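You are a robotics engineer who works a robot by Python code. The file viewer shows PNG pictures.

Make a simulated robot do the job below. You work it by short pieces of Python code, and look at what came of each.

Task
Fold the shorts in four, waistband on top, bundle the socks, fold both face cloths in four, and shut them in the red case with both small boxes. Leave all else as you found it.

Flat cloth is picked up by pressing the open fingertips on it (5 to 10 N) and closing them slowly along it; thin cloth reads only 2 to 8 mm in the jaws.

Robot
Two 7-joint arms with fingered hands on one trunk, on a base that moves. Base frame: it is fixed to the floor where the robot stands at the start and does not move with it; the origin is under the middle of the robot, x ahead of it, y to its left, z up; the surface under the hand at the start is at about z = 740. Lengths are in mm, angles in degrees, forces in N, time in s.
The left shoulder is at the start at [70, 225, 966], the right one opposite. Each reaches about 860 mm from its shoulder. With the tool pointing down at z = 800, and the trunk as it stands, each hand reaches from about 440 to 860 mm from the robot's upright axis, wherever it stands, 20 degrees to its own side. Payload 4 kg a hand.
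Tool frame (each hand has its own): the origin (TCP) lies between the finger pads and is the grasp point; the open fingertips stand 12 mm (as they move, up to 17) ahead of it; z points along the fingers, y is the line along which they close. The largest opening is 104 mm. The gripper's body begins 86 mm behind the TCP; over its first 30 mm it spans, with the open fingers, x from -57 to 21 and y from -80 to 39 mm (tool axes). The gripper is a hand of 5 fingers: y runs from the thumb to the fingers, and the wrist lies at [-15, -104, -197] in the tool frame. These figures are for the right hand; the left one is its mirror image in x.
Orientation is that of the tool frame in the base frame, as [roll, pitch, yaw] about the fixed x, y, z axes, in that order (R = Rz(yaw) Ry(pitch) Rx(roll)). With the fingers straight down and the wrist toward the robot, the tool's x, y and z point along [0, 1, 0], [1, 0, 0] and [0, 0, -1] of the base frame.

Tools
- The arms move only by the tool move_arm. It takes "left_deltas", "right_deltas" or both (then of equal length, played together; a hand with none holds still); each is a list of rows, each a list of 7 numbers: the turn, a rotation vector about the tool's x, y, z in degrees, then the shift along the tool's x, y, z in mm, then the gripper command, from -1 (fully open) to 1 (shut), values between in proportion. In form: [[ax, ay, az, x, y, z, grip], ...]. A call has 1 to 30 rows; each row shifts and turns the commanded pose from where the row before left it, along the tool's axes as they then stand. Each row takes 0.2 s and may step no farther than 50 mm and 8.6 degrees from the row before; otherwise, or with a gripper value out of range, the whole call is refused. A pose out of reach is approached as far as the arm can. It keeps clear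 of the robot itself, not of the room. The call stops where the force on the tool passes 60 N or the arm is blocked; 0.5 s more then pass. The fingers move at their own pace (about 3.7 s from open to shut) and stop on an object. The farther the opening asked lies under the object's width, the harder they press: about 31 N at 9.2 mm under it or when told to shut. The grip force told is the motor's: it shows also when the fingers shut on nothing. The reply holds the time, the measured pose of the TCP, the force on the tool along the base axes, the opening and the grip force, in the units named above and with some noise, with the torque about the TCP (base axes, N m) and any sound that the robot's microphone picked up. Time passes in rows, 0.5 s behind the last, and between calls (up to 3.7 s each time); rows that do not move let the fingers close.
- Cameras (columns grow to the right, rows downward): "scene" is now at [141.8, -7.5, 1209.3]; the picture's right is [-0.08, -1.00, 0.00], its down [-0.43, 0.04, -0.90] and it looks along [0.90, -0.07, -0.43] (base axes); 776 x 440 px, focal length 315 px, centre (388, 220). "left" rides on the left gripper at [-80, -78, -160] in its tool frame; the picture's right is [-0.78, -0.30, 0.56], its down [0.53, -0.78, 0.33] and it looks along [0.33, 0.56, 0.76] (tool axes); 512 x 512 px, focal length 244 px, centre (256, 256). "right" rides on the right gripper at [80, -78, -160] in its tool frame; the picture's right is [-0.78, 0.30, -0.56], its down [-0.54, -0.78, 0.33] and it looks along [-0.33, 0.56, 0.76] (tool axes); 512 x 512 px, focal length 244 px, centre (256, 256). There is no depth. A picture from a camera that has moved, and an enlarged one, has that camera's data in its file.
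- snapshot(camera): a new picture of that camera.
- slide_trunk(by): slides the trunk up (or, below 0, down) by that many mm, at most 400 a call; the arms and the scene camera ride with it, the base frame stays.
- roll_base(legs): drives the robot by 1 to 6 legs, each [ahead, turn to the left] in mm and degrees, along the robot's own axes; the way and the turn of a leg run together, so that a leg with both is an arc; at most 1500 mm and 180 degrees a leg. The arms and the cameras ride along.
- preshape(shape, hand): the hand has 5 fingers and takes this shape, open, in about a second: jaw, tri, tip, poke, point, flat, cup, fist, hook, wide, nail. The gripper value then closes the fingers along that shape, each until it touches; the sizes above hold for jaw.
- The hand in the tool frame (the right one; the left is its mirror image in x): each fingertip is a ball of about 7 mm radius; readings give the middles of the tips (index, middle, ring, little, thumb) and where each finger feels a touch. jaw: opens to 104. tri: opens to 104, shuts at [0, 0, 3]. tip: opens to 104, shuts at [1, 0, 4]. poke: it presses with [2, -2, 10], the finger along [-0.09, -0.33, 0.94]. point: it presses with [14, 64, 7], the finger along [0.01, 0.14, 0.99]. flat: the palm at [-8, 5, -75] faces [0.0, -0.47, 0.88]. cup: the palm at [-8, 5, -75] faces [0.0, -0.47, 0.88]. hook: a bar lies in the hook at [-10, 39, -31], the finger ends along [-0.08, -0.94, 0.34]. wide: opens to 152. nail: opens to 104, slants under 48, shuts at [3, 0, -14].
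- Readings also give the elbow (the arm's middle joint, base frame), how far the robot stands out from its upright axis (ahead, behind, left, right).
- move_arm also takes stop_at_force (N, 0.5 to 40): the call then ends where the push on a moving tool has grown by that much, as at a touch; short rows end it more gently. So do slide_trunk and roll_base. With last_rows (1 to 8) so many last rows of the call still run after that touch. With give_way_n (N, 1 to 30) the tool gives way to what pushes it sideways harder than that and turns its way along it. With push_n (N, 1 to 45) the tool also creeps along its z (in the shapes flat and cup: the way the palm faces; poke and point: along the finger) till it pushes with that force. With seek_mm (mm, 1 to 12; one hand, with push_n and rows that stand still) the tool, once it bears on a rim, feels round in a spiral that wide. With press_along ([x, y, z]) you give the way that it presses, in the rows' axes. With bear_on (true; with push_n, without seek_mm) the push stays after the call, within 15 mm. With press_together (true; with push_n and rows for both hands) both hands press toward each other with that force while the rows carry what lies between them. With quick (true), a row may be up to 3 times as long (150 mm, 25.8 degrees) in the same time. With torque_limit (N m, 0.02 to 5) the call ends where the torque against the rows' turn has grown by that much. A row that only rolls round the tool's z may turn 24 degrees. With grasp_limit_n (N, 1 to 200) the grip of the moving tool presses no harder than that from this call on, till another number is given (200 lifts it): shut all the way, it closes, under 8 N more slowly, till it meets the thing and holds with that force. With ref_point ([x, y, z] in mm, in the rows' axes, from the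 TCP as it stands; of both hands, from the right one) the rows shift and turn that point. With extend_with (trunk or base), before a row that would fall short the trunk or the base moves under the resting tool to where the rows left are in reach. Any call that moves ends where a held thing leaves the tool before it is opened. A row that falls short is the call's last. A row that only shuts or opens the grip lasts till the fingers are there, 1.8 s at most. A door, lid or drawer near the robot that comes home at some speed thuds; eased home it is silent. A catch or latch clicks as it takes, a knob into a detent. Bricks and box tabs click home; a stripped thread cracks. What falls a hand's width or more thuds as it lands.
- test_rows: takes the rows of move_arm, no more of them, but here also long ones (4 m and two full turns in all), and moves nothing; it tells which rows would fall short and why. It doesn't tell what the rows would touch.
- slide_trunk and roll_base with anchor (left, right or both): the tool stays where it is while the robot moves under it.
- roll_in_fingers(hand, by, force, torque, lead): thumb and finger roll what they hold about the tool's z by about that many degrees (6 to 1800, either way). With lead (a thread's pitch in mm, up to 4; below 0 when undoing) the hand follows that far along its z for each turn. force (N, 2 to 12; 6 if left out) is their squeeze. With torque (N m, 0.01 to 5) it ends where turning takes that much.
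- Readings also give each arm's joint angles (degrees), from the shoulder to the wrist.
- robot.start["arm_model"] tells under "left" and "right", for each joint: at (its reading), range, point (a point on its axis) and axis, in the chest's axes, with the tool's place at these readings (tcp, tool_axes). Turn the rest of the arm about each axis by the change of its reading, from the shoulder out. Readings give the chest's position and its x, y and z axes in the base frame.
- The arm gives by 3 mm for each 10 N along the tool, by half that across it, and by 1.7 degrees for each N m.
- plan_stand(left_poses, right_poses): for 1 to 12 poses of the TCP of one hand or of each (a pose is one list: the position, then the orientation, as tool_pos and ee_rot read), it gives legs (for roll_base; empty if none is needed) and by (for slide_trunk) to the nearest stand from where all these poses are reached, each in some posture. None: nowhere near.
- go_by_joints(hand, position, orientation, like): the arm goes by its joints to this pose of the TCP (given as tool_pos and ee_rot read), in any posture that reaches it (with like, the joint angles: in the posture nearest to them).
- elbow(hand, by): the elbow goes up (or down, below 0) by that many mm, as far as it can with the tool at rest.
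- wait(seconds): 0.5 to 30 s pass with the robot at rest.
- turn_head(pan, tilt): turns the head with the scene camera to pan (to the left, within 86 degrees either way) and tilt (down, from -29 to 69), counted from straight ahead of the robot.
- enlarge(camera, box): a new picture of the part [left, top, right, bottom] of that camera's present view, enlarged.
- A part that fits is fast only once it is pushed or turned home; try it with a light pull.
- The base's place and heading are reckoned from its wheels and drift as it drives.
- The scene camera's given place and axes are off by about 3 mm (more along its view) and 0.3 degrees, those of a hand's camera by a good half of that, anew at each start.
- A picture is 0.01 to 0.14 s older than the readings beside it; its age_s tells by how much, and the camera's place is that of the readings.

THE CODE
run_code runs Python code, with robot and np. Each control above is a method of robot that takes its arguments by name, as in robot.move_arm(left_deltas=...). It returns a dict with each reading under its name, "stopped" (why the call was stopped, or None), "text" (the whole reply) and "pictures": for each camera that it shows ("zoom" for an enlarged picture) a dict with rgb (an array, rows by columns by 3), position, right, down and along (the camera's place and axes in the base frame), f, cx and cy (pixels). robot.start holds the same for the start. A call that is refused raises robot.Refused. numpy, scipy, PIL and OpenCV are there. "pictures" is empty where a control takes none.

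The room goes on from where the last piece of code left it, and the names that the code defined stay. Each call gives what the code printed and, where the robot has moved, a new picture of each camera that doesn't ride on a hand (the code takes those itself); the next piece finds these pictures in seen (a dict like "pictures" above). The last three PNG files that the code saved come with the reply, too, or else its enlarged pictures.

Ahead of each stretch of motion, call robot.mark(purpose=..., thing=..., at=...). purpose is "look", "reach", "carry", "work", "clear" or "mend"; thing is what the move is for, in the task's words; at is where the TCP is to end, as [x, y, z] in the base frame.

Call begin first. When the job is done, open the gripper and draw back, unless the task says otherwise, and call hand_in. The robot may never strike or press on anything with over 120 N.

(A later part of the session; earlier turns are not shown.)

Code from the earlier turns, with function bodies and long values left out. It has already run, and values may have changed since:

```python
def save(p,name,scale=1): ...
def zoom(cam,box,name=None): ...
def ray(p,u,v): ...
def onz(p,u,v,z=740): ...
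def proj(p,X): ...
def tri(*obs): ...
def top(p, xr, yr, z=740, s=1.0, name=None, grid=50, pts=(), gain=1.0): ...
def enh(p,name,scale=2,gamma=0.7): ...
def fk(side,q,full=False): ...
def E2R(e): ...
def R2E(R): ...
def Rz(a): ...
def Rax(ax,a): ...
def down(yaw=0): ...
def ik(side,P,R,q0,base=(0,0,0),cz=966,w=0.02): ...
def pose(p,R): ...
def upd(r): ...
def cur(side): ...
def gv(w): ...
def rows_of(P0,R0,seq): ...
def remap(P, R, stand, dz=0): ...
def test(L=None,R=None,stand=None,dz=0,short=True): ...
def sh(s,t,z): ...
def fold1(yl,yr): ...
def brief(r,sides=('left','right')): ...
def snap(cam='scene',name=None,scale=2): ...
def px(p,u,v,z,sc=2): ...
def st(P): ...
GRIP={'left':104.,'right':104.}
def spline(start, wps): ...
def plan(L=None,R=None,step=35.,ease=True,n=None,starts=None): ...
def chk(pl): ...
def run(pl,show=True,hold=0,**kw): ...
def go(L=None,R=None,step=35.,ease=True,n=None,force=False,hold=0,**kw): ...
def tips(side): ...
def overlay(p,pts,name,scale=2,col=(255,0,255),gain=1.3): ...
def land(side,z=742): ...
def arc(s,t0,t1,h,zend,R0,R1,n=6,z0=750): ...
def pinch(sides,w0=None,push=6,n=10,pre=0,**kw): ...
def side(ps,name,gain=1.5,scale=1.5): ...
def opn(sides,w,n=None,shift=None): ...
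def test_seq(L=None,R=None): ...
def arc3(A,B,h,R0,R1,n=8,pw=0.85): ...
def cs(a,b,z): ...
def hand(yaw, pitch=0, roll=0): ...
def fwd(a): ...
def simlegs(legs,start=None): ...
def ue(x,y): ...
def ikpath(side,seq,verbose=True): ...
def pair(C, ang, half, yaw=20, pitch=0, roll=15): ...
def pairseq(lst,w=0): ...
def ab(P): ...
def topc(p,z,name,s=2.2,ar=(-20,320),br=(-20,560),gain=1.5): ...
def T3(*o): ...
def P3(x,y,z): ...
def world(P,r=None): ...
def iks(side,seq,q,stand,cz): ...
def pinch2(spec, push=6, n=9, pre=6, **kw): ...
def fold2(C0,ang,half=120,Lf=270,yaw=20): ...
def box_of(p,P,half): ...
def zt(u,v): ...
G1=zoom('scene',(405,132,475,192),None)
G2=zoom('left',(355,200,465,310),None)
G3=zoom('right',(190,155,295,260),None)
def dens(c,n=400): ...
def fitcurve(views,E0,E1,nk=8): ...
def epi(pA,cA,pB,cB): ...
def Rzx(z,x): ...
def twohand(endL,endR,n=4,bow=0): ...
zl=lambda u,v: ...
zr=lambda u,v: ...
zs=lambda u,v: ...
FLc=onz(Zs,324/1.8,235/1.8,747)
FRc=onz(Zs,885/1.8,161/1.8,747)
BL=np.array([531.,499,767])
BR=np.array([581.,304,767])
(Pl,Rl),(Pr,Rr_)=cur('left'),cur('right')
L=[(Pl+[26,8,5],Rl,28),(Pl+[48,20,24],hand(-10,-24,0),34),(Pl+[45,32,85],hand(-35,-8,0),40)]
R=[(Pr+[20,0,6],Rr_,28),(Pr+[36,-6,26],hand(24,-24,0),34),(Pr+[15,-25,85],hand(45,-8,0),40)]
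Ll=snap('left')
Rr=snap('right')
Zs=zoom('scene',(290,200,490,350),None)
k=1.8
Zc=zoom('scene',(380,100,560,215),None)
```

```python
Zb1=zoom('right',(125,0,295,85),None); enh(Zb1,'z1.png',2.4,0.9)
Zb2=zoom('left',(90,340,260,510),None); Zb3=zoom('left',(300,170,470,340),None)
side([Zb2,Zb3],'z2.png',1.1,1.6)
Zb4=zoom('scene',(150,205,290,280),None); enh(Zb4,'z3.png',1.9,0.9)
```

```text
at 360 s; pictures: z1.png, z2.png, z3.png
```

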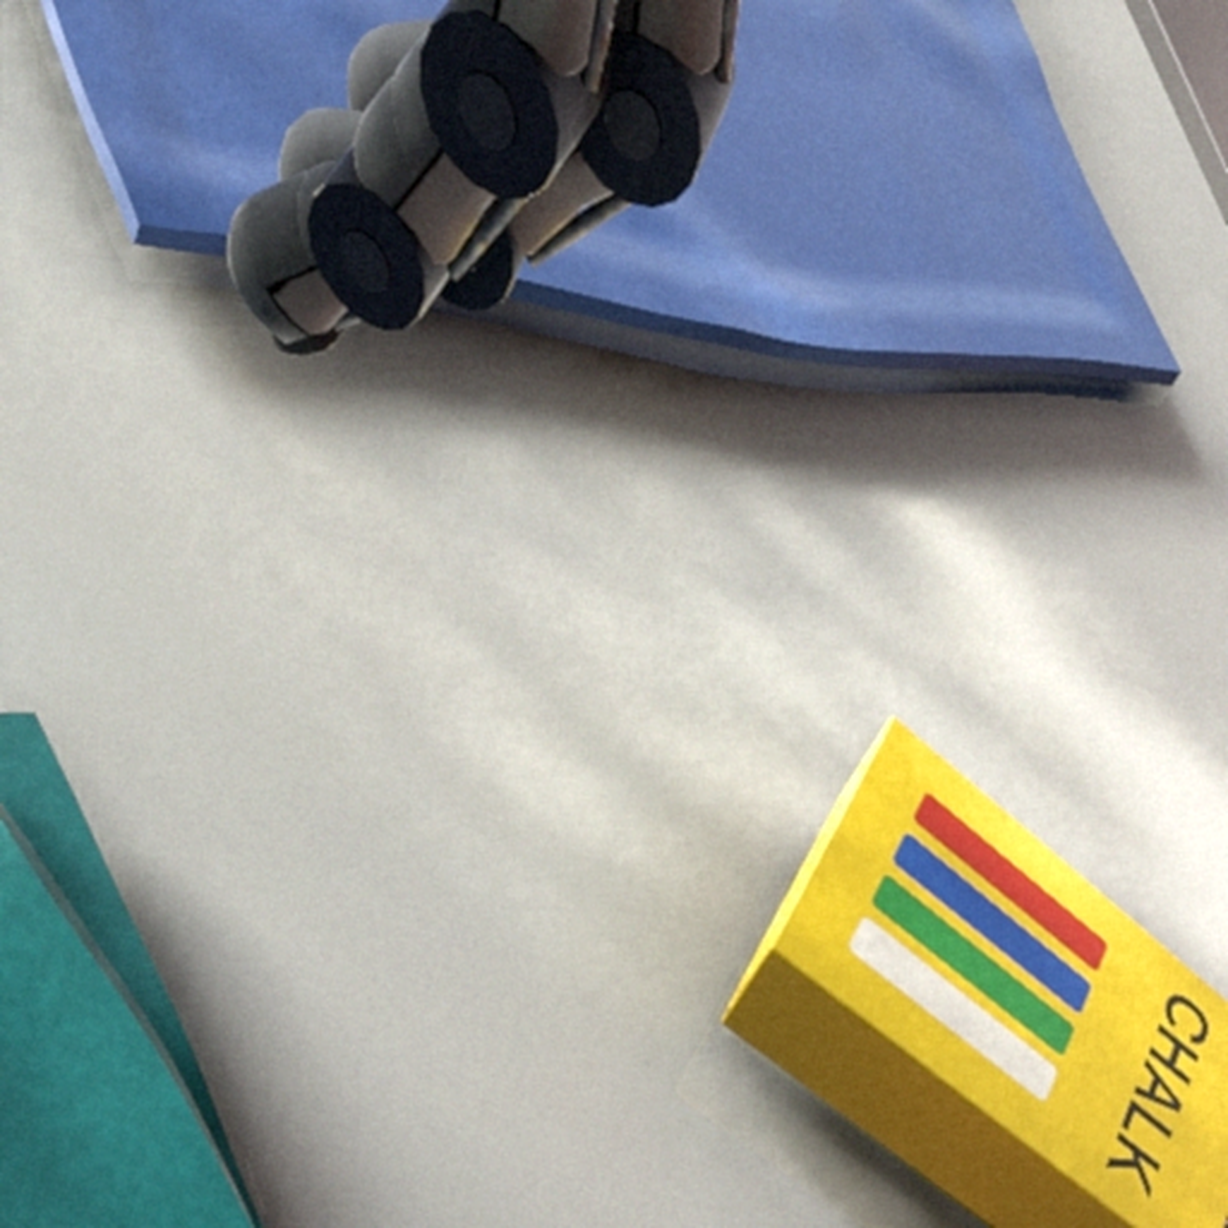

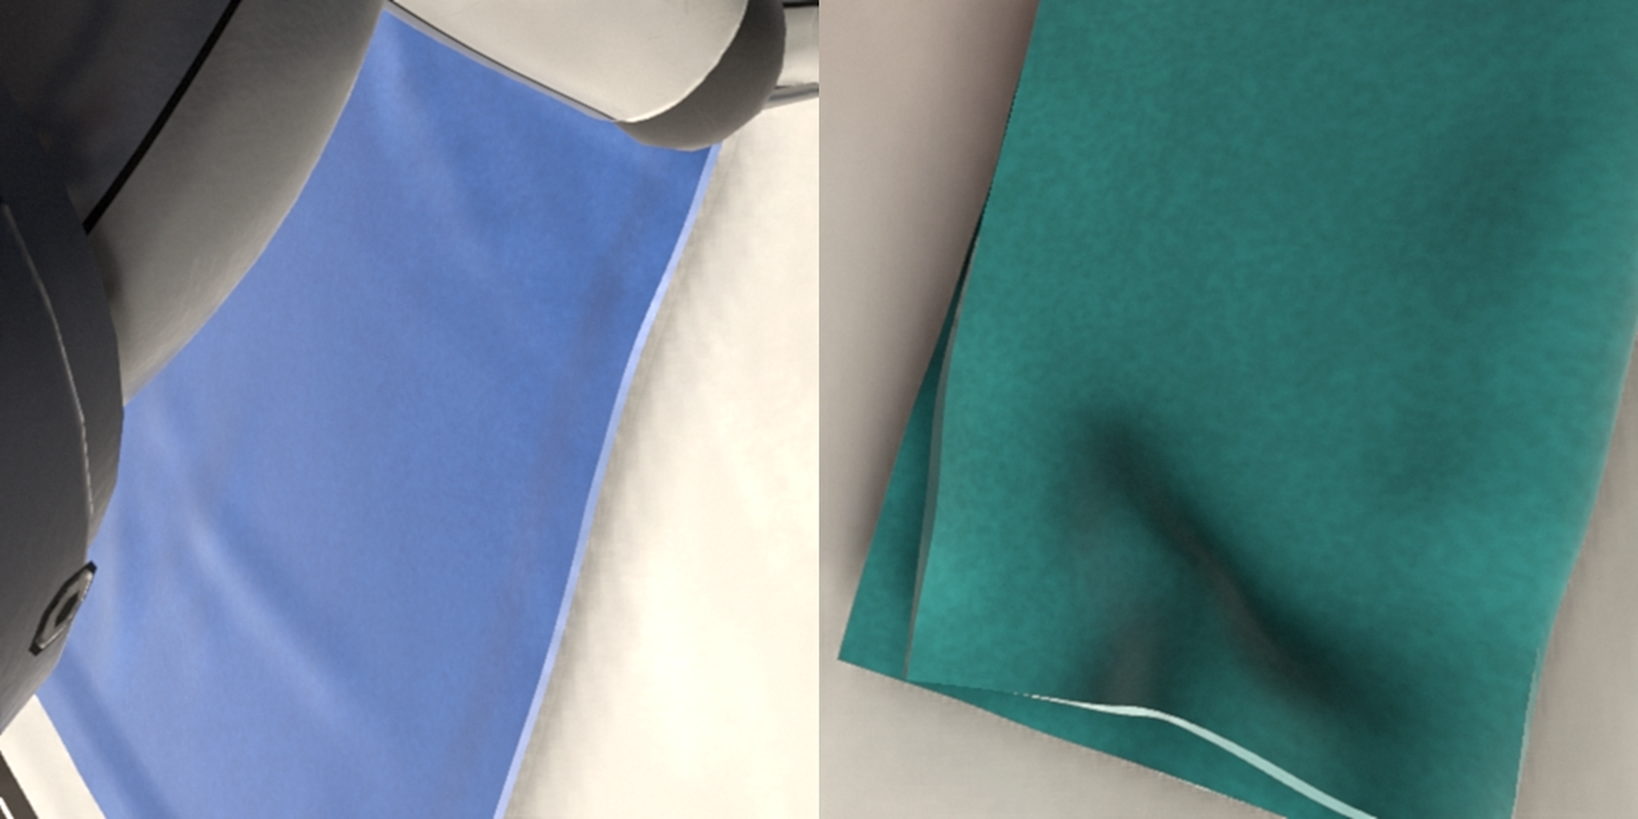

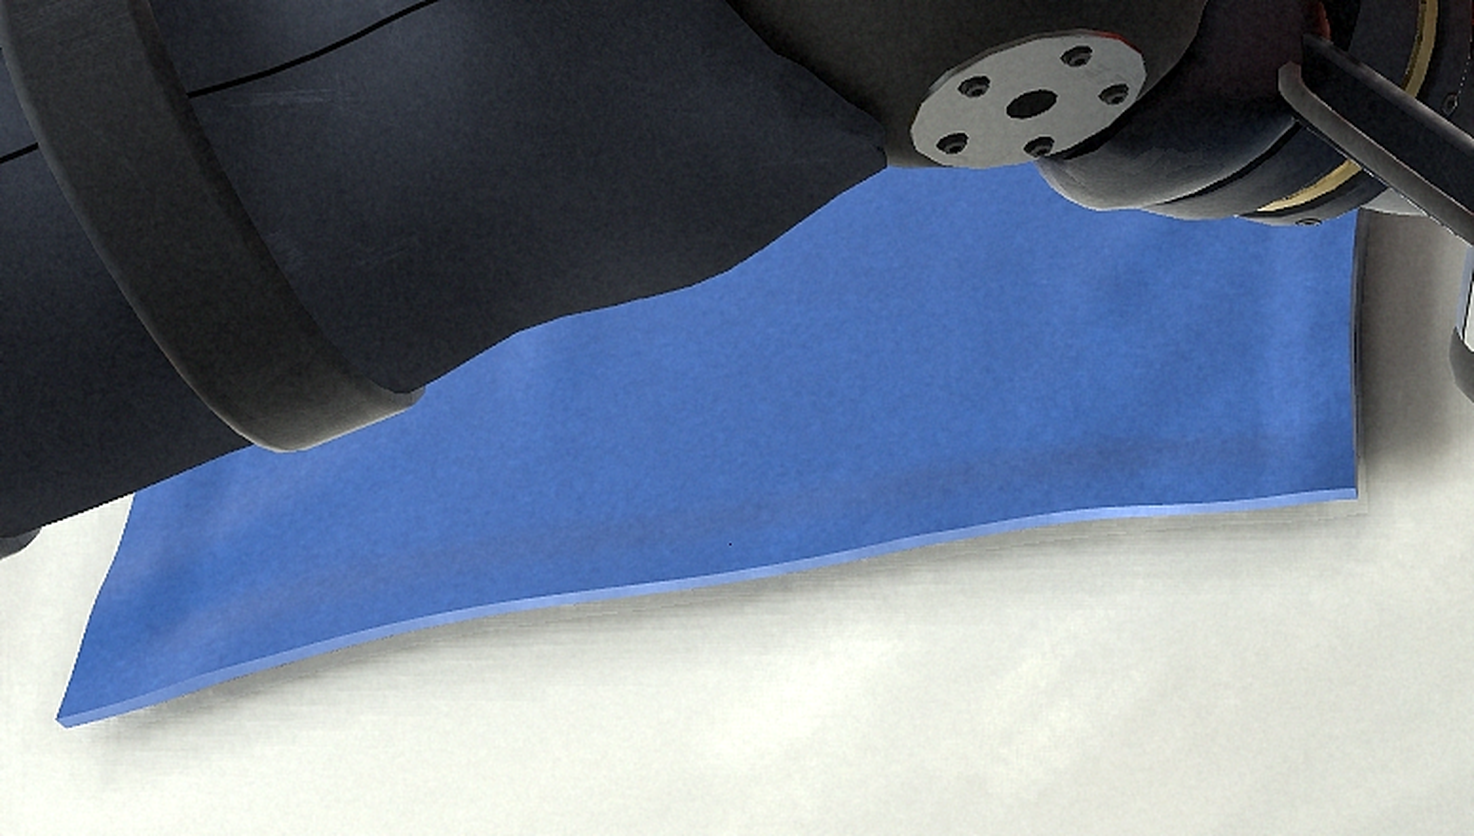

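```python
Rg=hand(100,5,0); G=np.array([552.,293.5,772])
robot.mark(purpose='reach',thing='face cloth (teal)',at=G.tolist())
Pl,Rl=cur('left')
r=go(L=[(Pl+[5,90,35],hand(-42,0,0),40),(np.array([590.,700,905]),hand(-48,4,0),40)],R=[(G+[8,-6,40],hand(85,3,0),40),(G,Rg,40)],step=28)
Rr=snap('right'); Zr=zoom('right',(120,200,340,420)); side([Rr,Zr],'z2.png',1.3,1.5)
top(Zr,(470,650),(230,380),z=752,s=4,name='t.png',grid=20,gain=1.3,pts=land('right'))
```

```text
t 363.1 stopped: None base [97.4, 385.4, -1.1] chest z 1204.5
  left pos [589.1, 700.0, 905.2] rot [176.0, -0.1, 42.3] F [1.0, -1.5, -0.5] w 39.0 gf 0.0 elbow [246.0, 929.0, 1157.0] q [50.2, 78.2, -64.6, 107.3, 96.7, -41.1, -27.9]
  right pos [551.4, 293.1, 771.8] rot [175.1, 0.0, -170.0] F [0.1, -0.2, 1.2] w 38.2 gf 0.0 elbow [370.0, -32.0, 1035.0] q [50.2, 38.4, -75.3, 87.3, 99.5, -56.5, -69.2]
  > left joints allow a turn about the tool's z of: [160.0, -170.0]
  > right joints allow a turn about the tool's z of: [160.0, -130.0]
at 363 s; pictures: scene, z2.png, t.png
```

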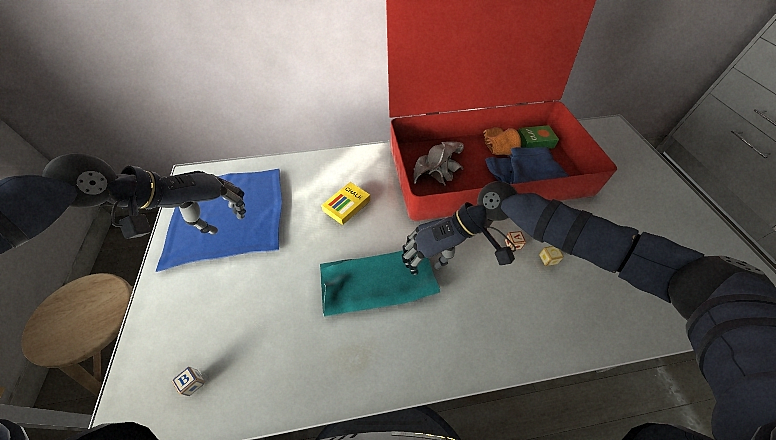

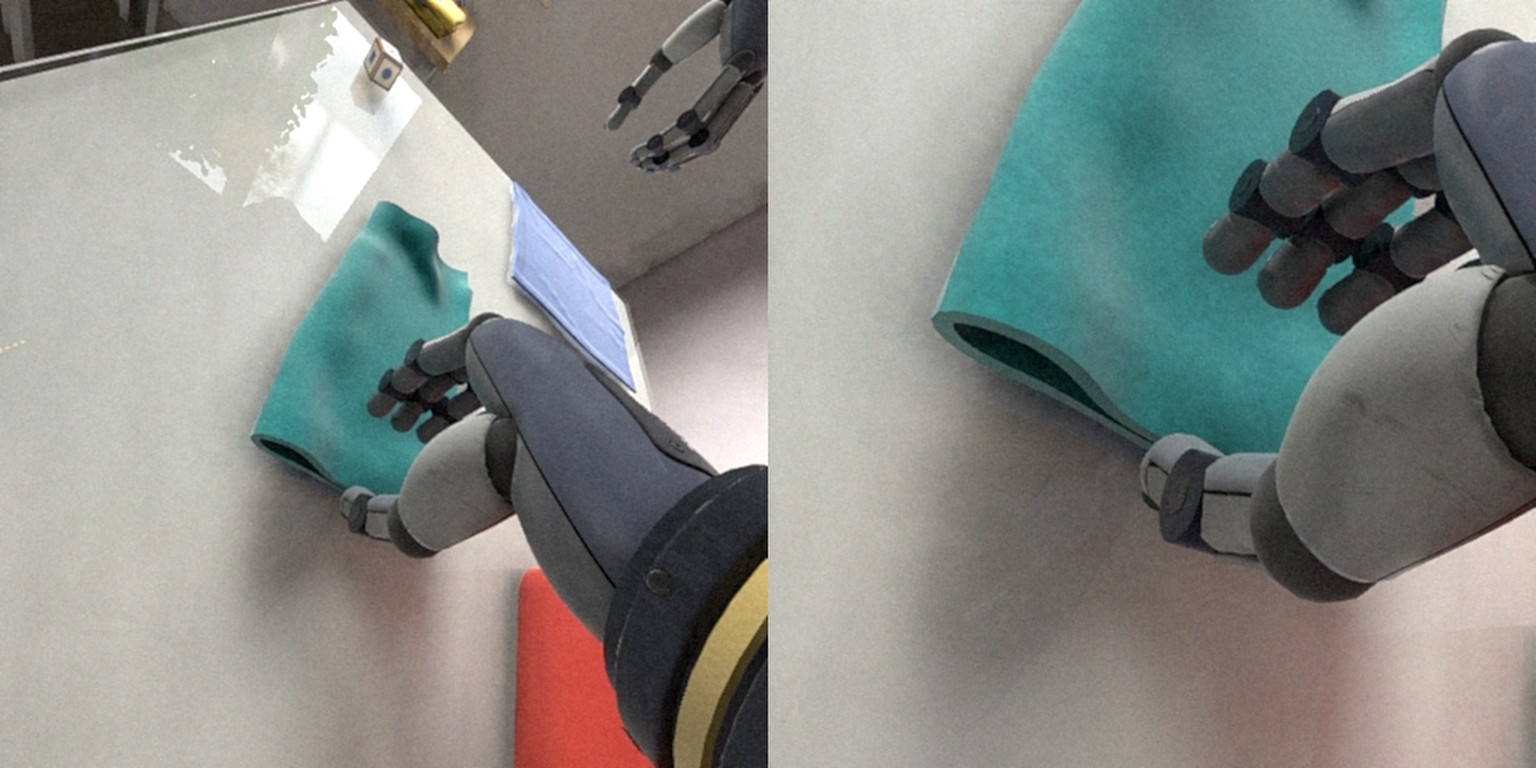

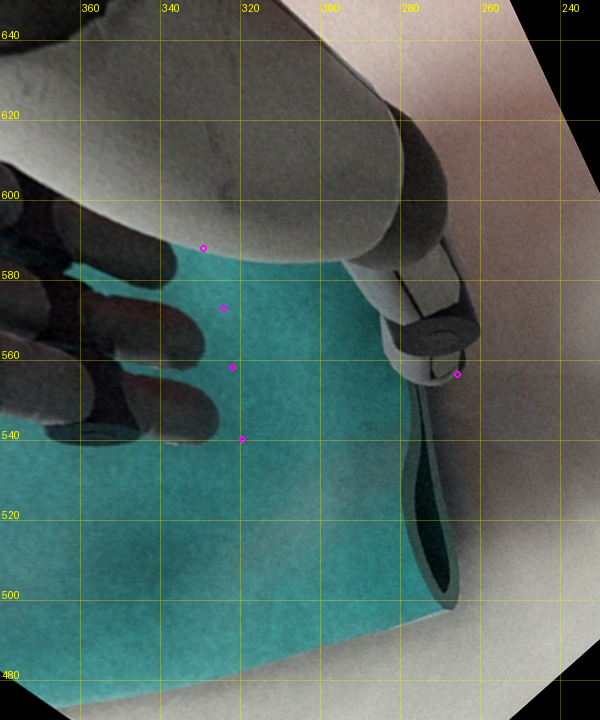

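```python
def pinch3(s,mv,dy0=0,push=6,n=8,pre=6,**kw):
    w=GRIP[s]
    rows=[[0,0,0,0,dy0,0,gv(w)]]+[[0,0,0,0,0,0,gv(w)]]*(pre-1)+[[0,0,0,0,mv/n,0,gv(x)] for x in np.linspace(w,0,n+1)[1:]]+[[0,0,0,0,0,0,1.0]]*2
    GRIP[s]=0
    r=robot.move_arm(**{s+'_deltas':rows},push_n=push,**kw); brief(r,(s,)); print(r[s+'_fingertips']); return r
robot.mark(purpose='work',thing='face cloth (teal)',at=[550,304,755])
r=pinch3('right',14,dy0=-3,pre=7)
Rr=snap('right'); Zr=zoom('right',(120,200,340,420)); Zl=zoom('left',(380,130,512,262)); side([Zr,Zl],'z2.png',1.3,1.5)
Zs=zoom('scene',(290,200,490,350),None); enh(Zs,'z1.png',1.8,0.85)
top(Zs,(400,680),(220,580),z=752,s=3,name='t.png',grid=20,gain=1.3)
```

```text
t 367.0 stopped: None base [97.4, 385.4, -1.1] chest z 1204.5
  right pos [550.3, 306.1, 755.5] rot [174.9, 0.1, -170.1] F [0.5, -1.2, 5.2] w 8.6 gf 16.2 elbow [372.0, -21.0, 1025.0] q [48.8, 35.9, -75.5, 85.0, 98.2, -55.1, -69.6]
  > left_mean force: [1.16, -1.57, -0.57]
  > right_mean force: [0.42, -1.76, 5.76]
  > right joints allow a turn about the tool's z of: [170.0, -130.0]
[[5.8, 11.0, 4.4], [-11.6, 9.1, 2.9], [-26.9, 7.8, -0.6], [-41.7, 8.2, -12.9], [2.2, -4.9, -0.5]]
at 367 s; pictures: scene, z2.png, z1.png, t.png
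```

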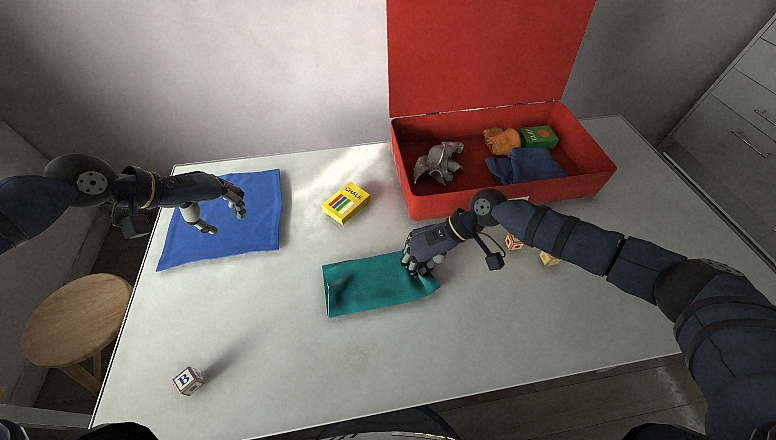

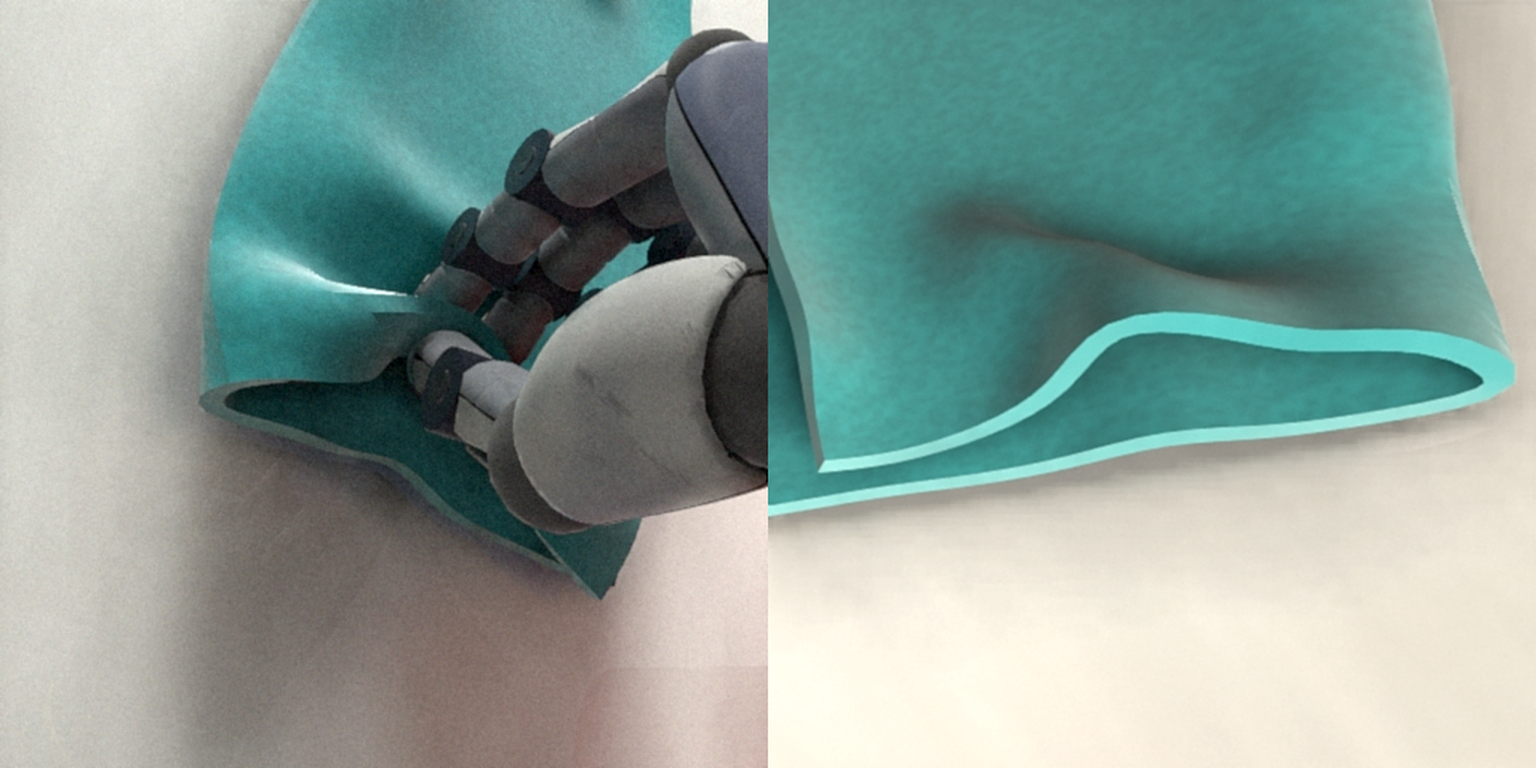

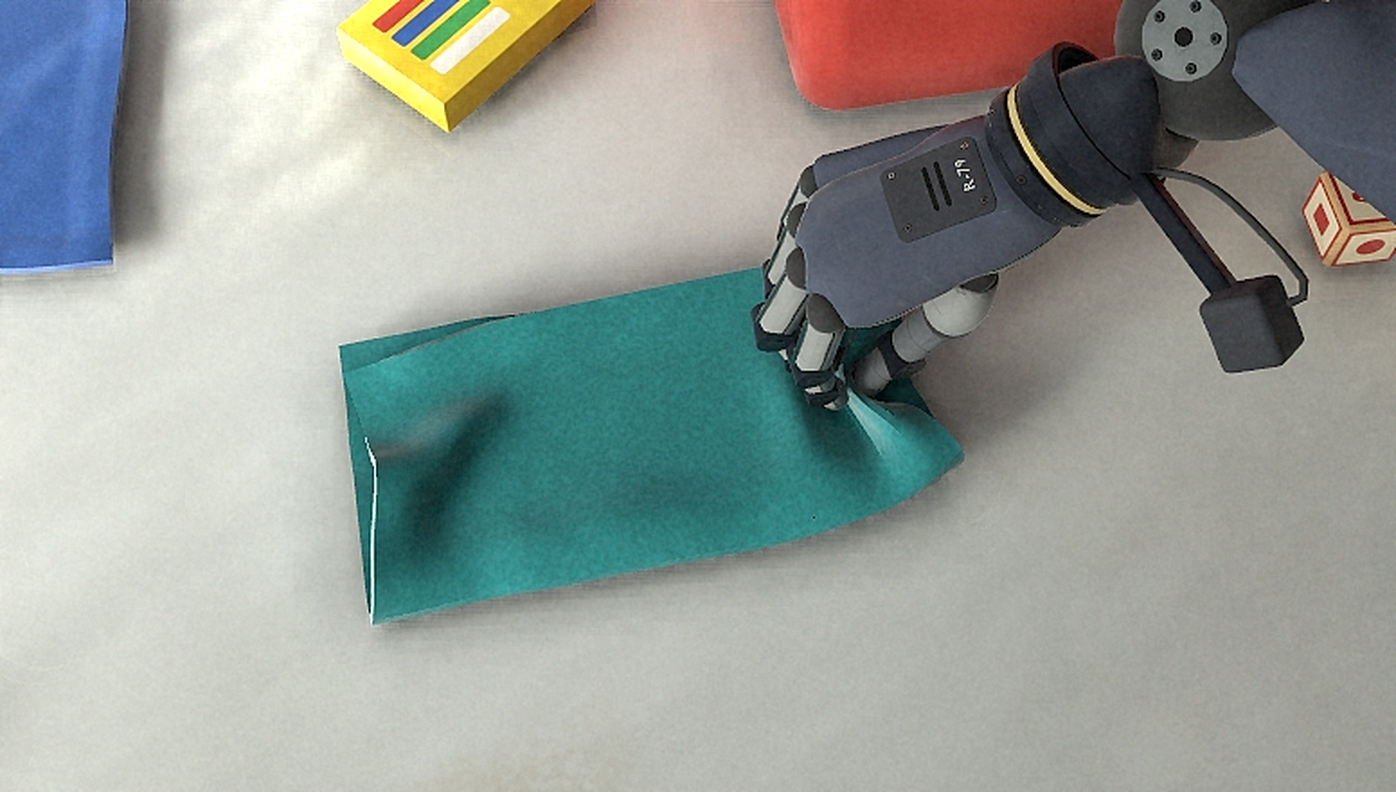

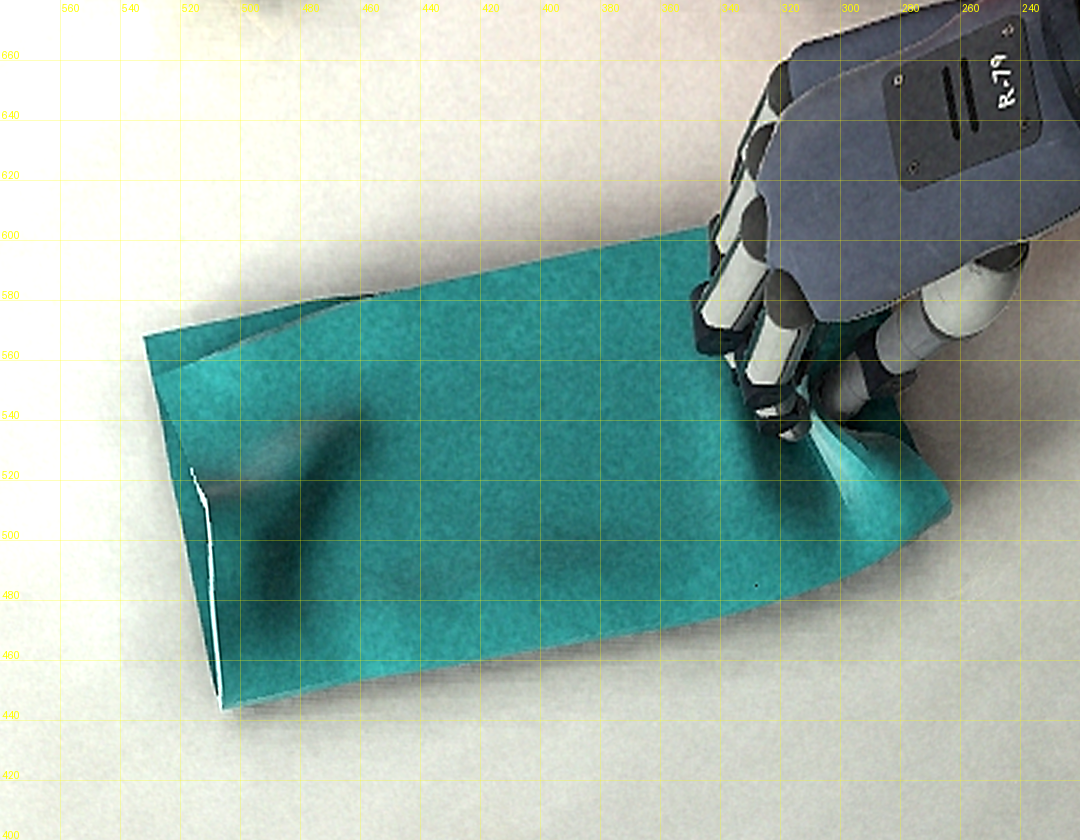

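```python
P,R=cur('right')
robot.mark(purpose='mend',thing='face cloth (teal)',at=[552,290,766])
Rg=hand(100,10,0)
r=go(R=[(P+[1,-4,7],R,20),(P+[2,-12,14],hand(100,8,0),44),(np.array([552.,289,769]),Rg,44)],n=6,hold=3)
Rr=snap('right'); Zr=zoom('right',(120,200,340,420)); side([Rr,Zr],'z2.png',1.3,1.5)
top(Zr,(470,650),(230,380),z=748,s=4,name='t.png',grid=20,gain=1.3,pts=land('right')); print(tips('right').round(1))
```

```text
t 369.0 stopped: None base [97.4, 385.4, -1.1] chest z 1204.5
  right pos [551.2, 289.4, 765.9] rot [170.2, -0.3, -169.5] F [0.3, 0.1, 0.0] w 44.5 gf 0.0 elbow [360.0, -33.0, 1024.0] q [46.9, 38.4, -71.7, 83.8, 105.1, -57.8, -76.9]
  > left_mean force: [1.34, -1.64, -0.46]
  > right_mean force: [0.19, 0.22, 0.09]
  > right joints allow a turn about the tool's z of: [170.0, -130.0]
[[540.4 317.3 766.6]
 [557.5 319.8 766.6]
 [572.4 322.6 770.6]
 [588.2 325.6 782.7]
 [556.7 261.5 757.6]]
at 369 s; pictures: scene, z2.png, t.png
```

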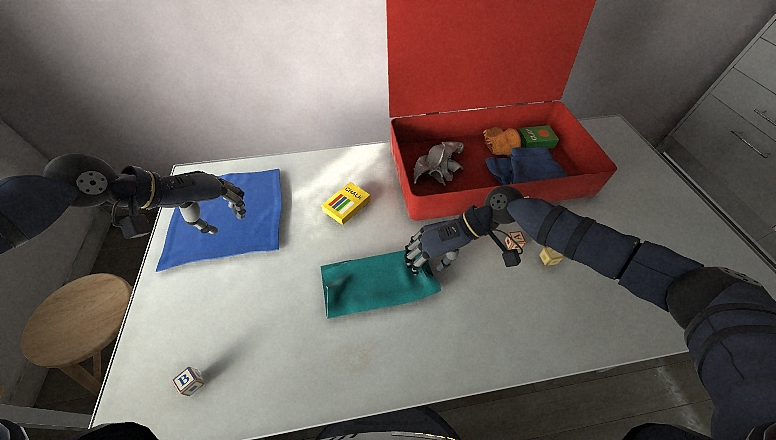

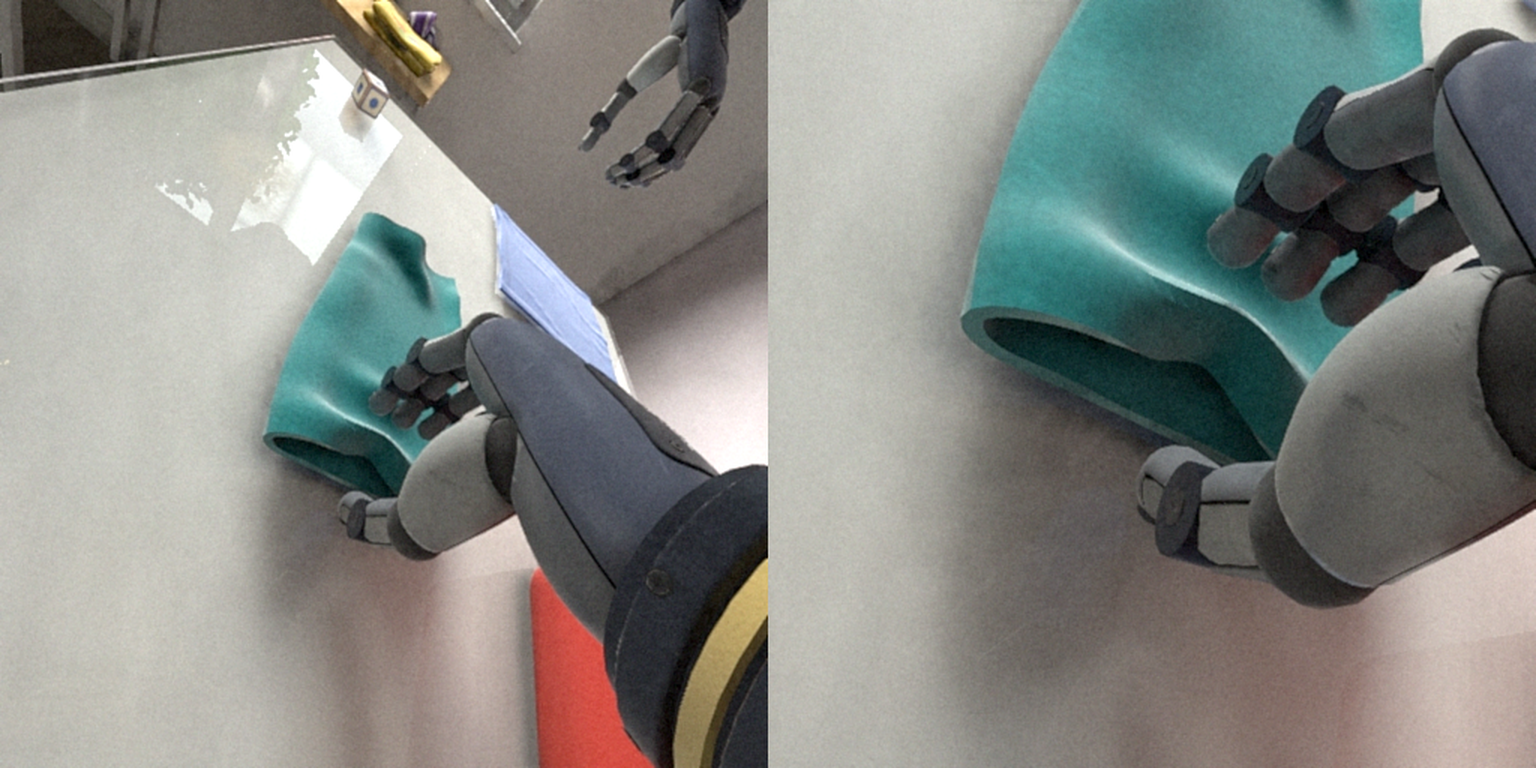

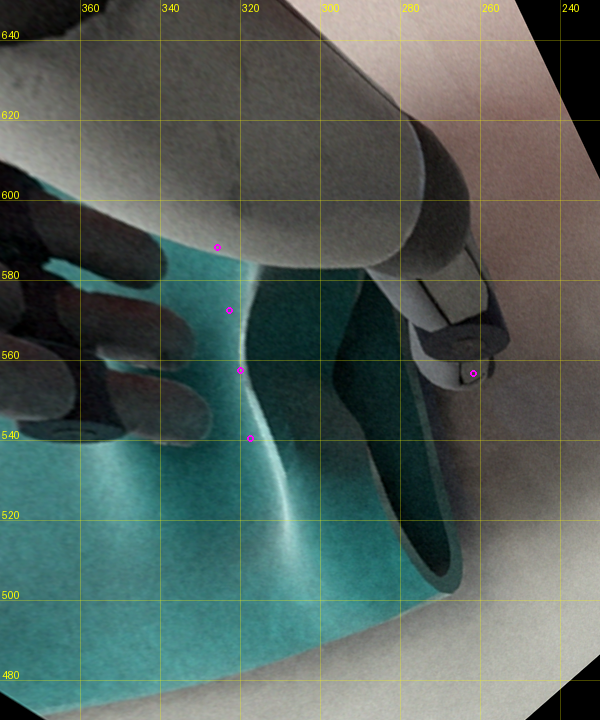

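```python
r=pinch3('right',-16,dy0=0,push=9,pre=5,n=9)
print(tips('right').round(1))
Rr=snap('right'); Zr=zoom('right',(120,200,340,420)); Zr2=zoom('right',(195,280,285,370)); side([Zr,Zr2],'z2.png',1.4,1.5)
Zs=zoom('scene',(290,200,490,350),None); enh(Zs,'z1.png',1.8,0.85)
top(Zs,(400,680),(200,560),z=752,s=3,name='t.png',grid=20,gain=1.3)
```

```text
t 372.7 stopped: None base [97.4, 385.4, -1.1] chest z 1204.5
  right pos [554.3, 278.4, 753.7] rot [169.7, 0.1, -169.6] F [-0.1, 3.0, 10.9] w 10.4 gf 16.2 elbow [356.0, -32.0, 1019.0] q [45.3, 38.3, -70.3, 80.8, 106.4, -58.5, -81.2]
  > left_mean force: [0.15, -0.93, -1.22]
  > right_mean force: [-0.09, 3.16, 11.13]
  > right joints allow a turn about the tool's z of: [40.0, -120.0]
[[5.1, 12.0, 4.6], [-10.9, 12.3, 3.5], [-26.7, 6.6, 1.0], [-42.4, 8.2, -11.3], [0.6, -4.7, 0.3]]
[[547.  289.9 751.3]
 [562.7 292.9 752.5]
 [579.4 289.8 753.9]
 [594.9 292.  766.4]
 [554.5 273.8 752.6]]
at 373 s; pictures: scene, z2.png, z1.png, t.png
```

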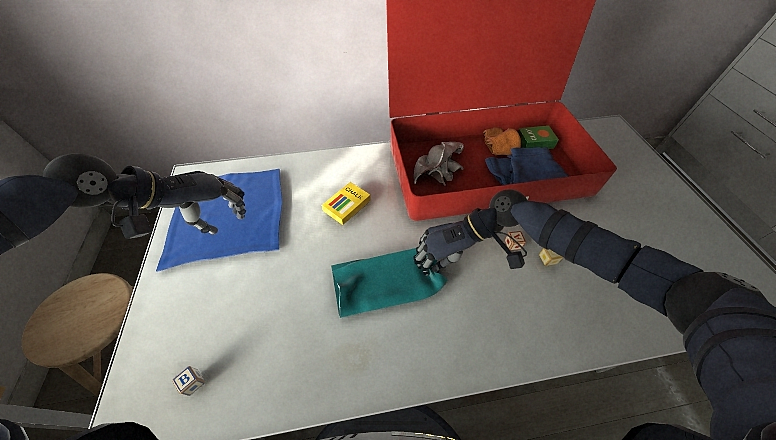

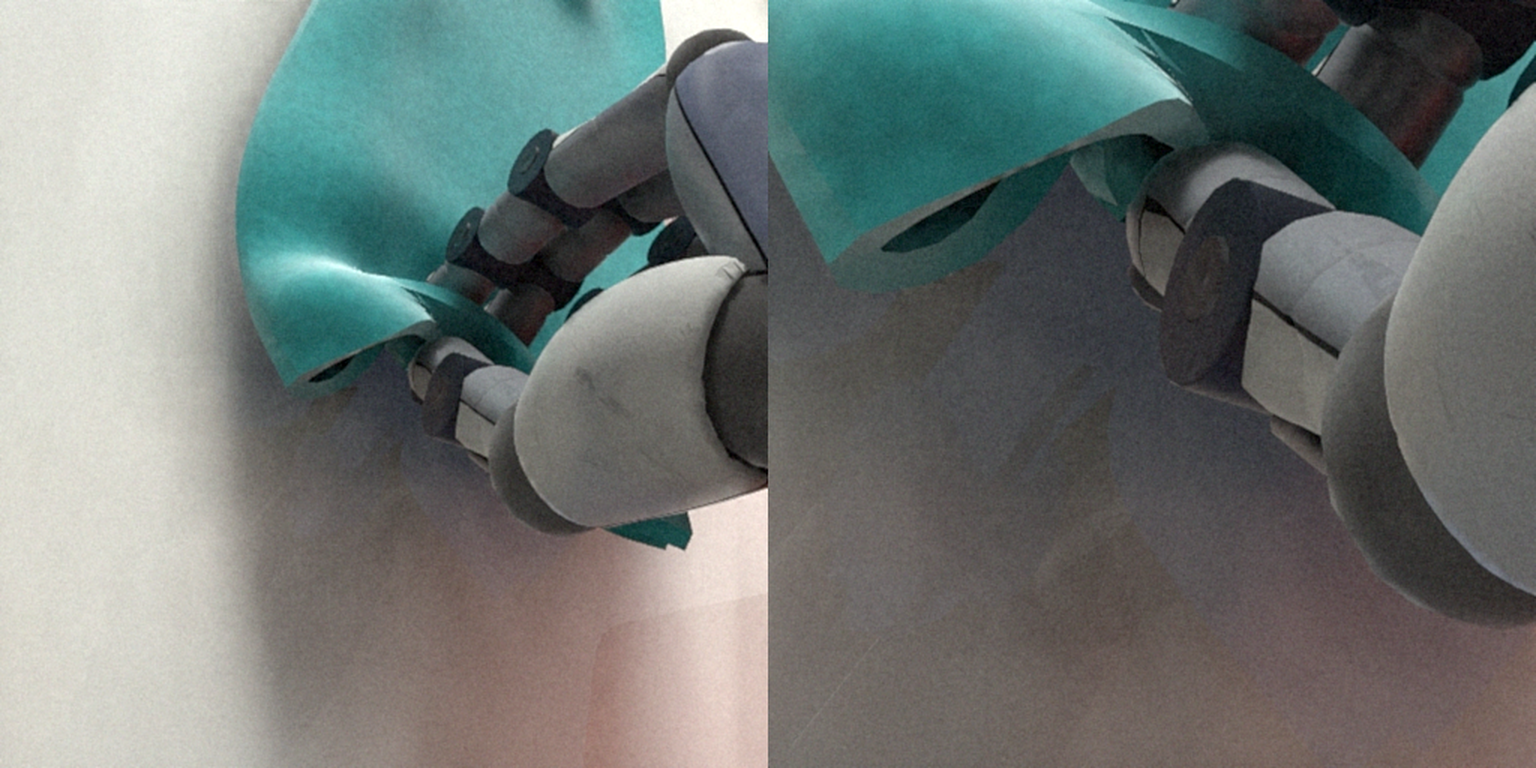

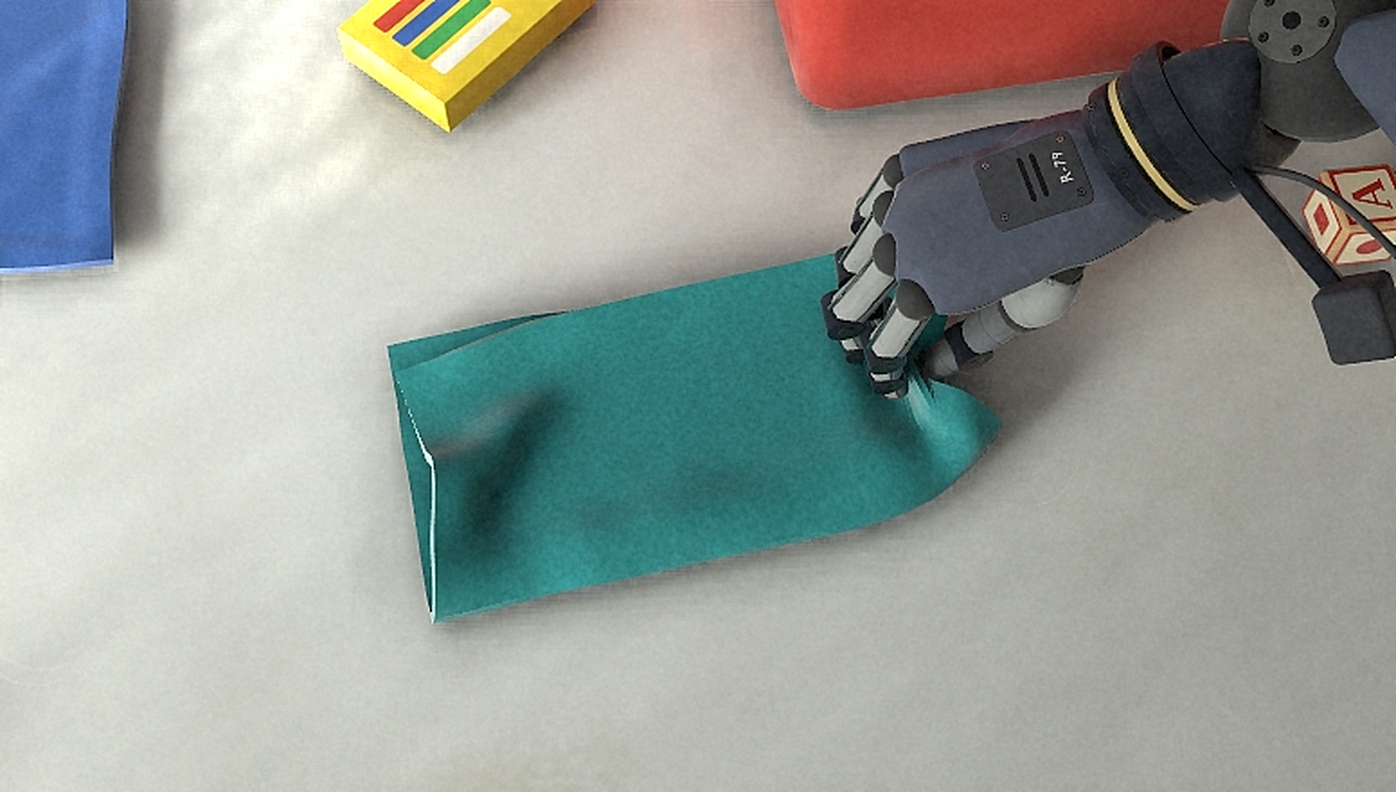

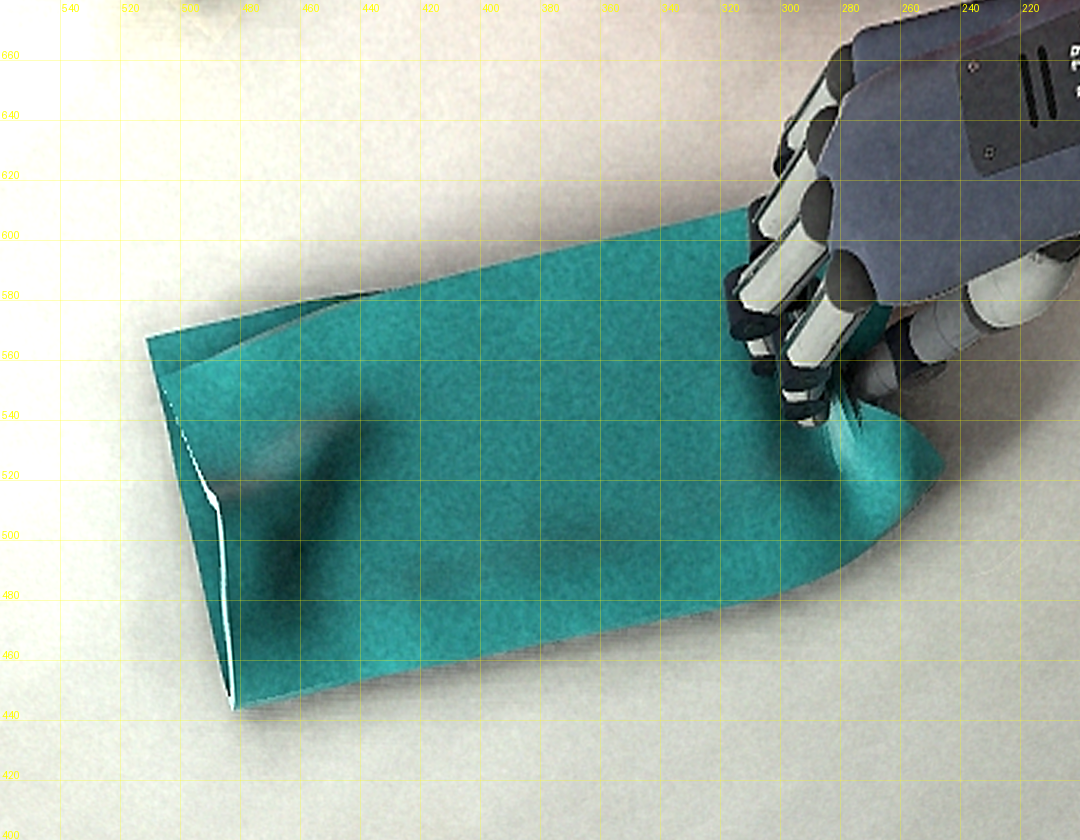

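```python
P,R=cur('right'); B=np.array([511.,464,775])
ARC=arc3(P,B,62,R,hand(102.5,-28,0),6)
print(test(R=[(p,r_) for p,r_,_ in ARC]))
robot.mark(purpose='work',thing='face cloth (teal)',at=B.tolist())
r=go(R=ARC[:3],step=20)
Rr=snap('right'); Ll=snap('left'); side([Rr,Ll],'z2.png',1.2,1.5)
Zs=zoom('scene',(290,200,490,350),None); enh(Zs,'z1.png',1.8,0.85)
```

```text
every row is in reach
t 375.0 stopped: None base [97.4, 385.4, -1.1] chest z 1204.4
  right pos [532.3, 369.2, 818.3] rot [-170.5, -0.1, -168.5] F [-0.8, -1.3, -0.4] w 6.2 gf 15.5 elbow [425.0, 25.0, 1057.0] q [60.5, 26.8, -82.4, 96.0, 80.1, -64.4, -38.6]
  > right joints allow a turn about the tool's z of: [120.0, -150.0]
at 375 s; pictures: scene, z2.png, z1.png
```

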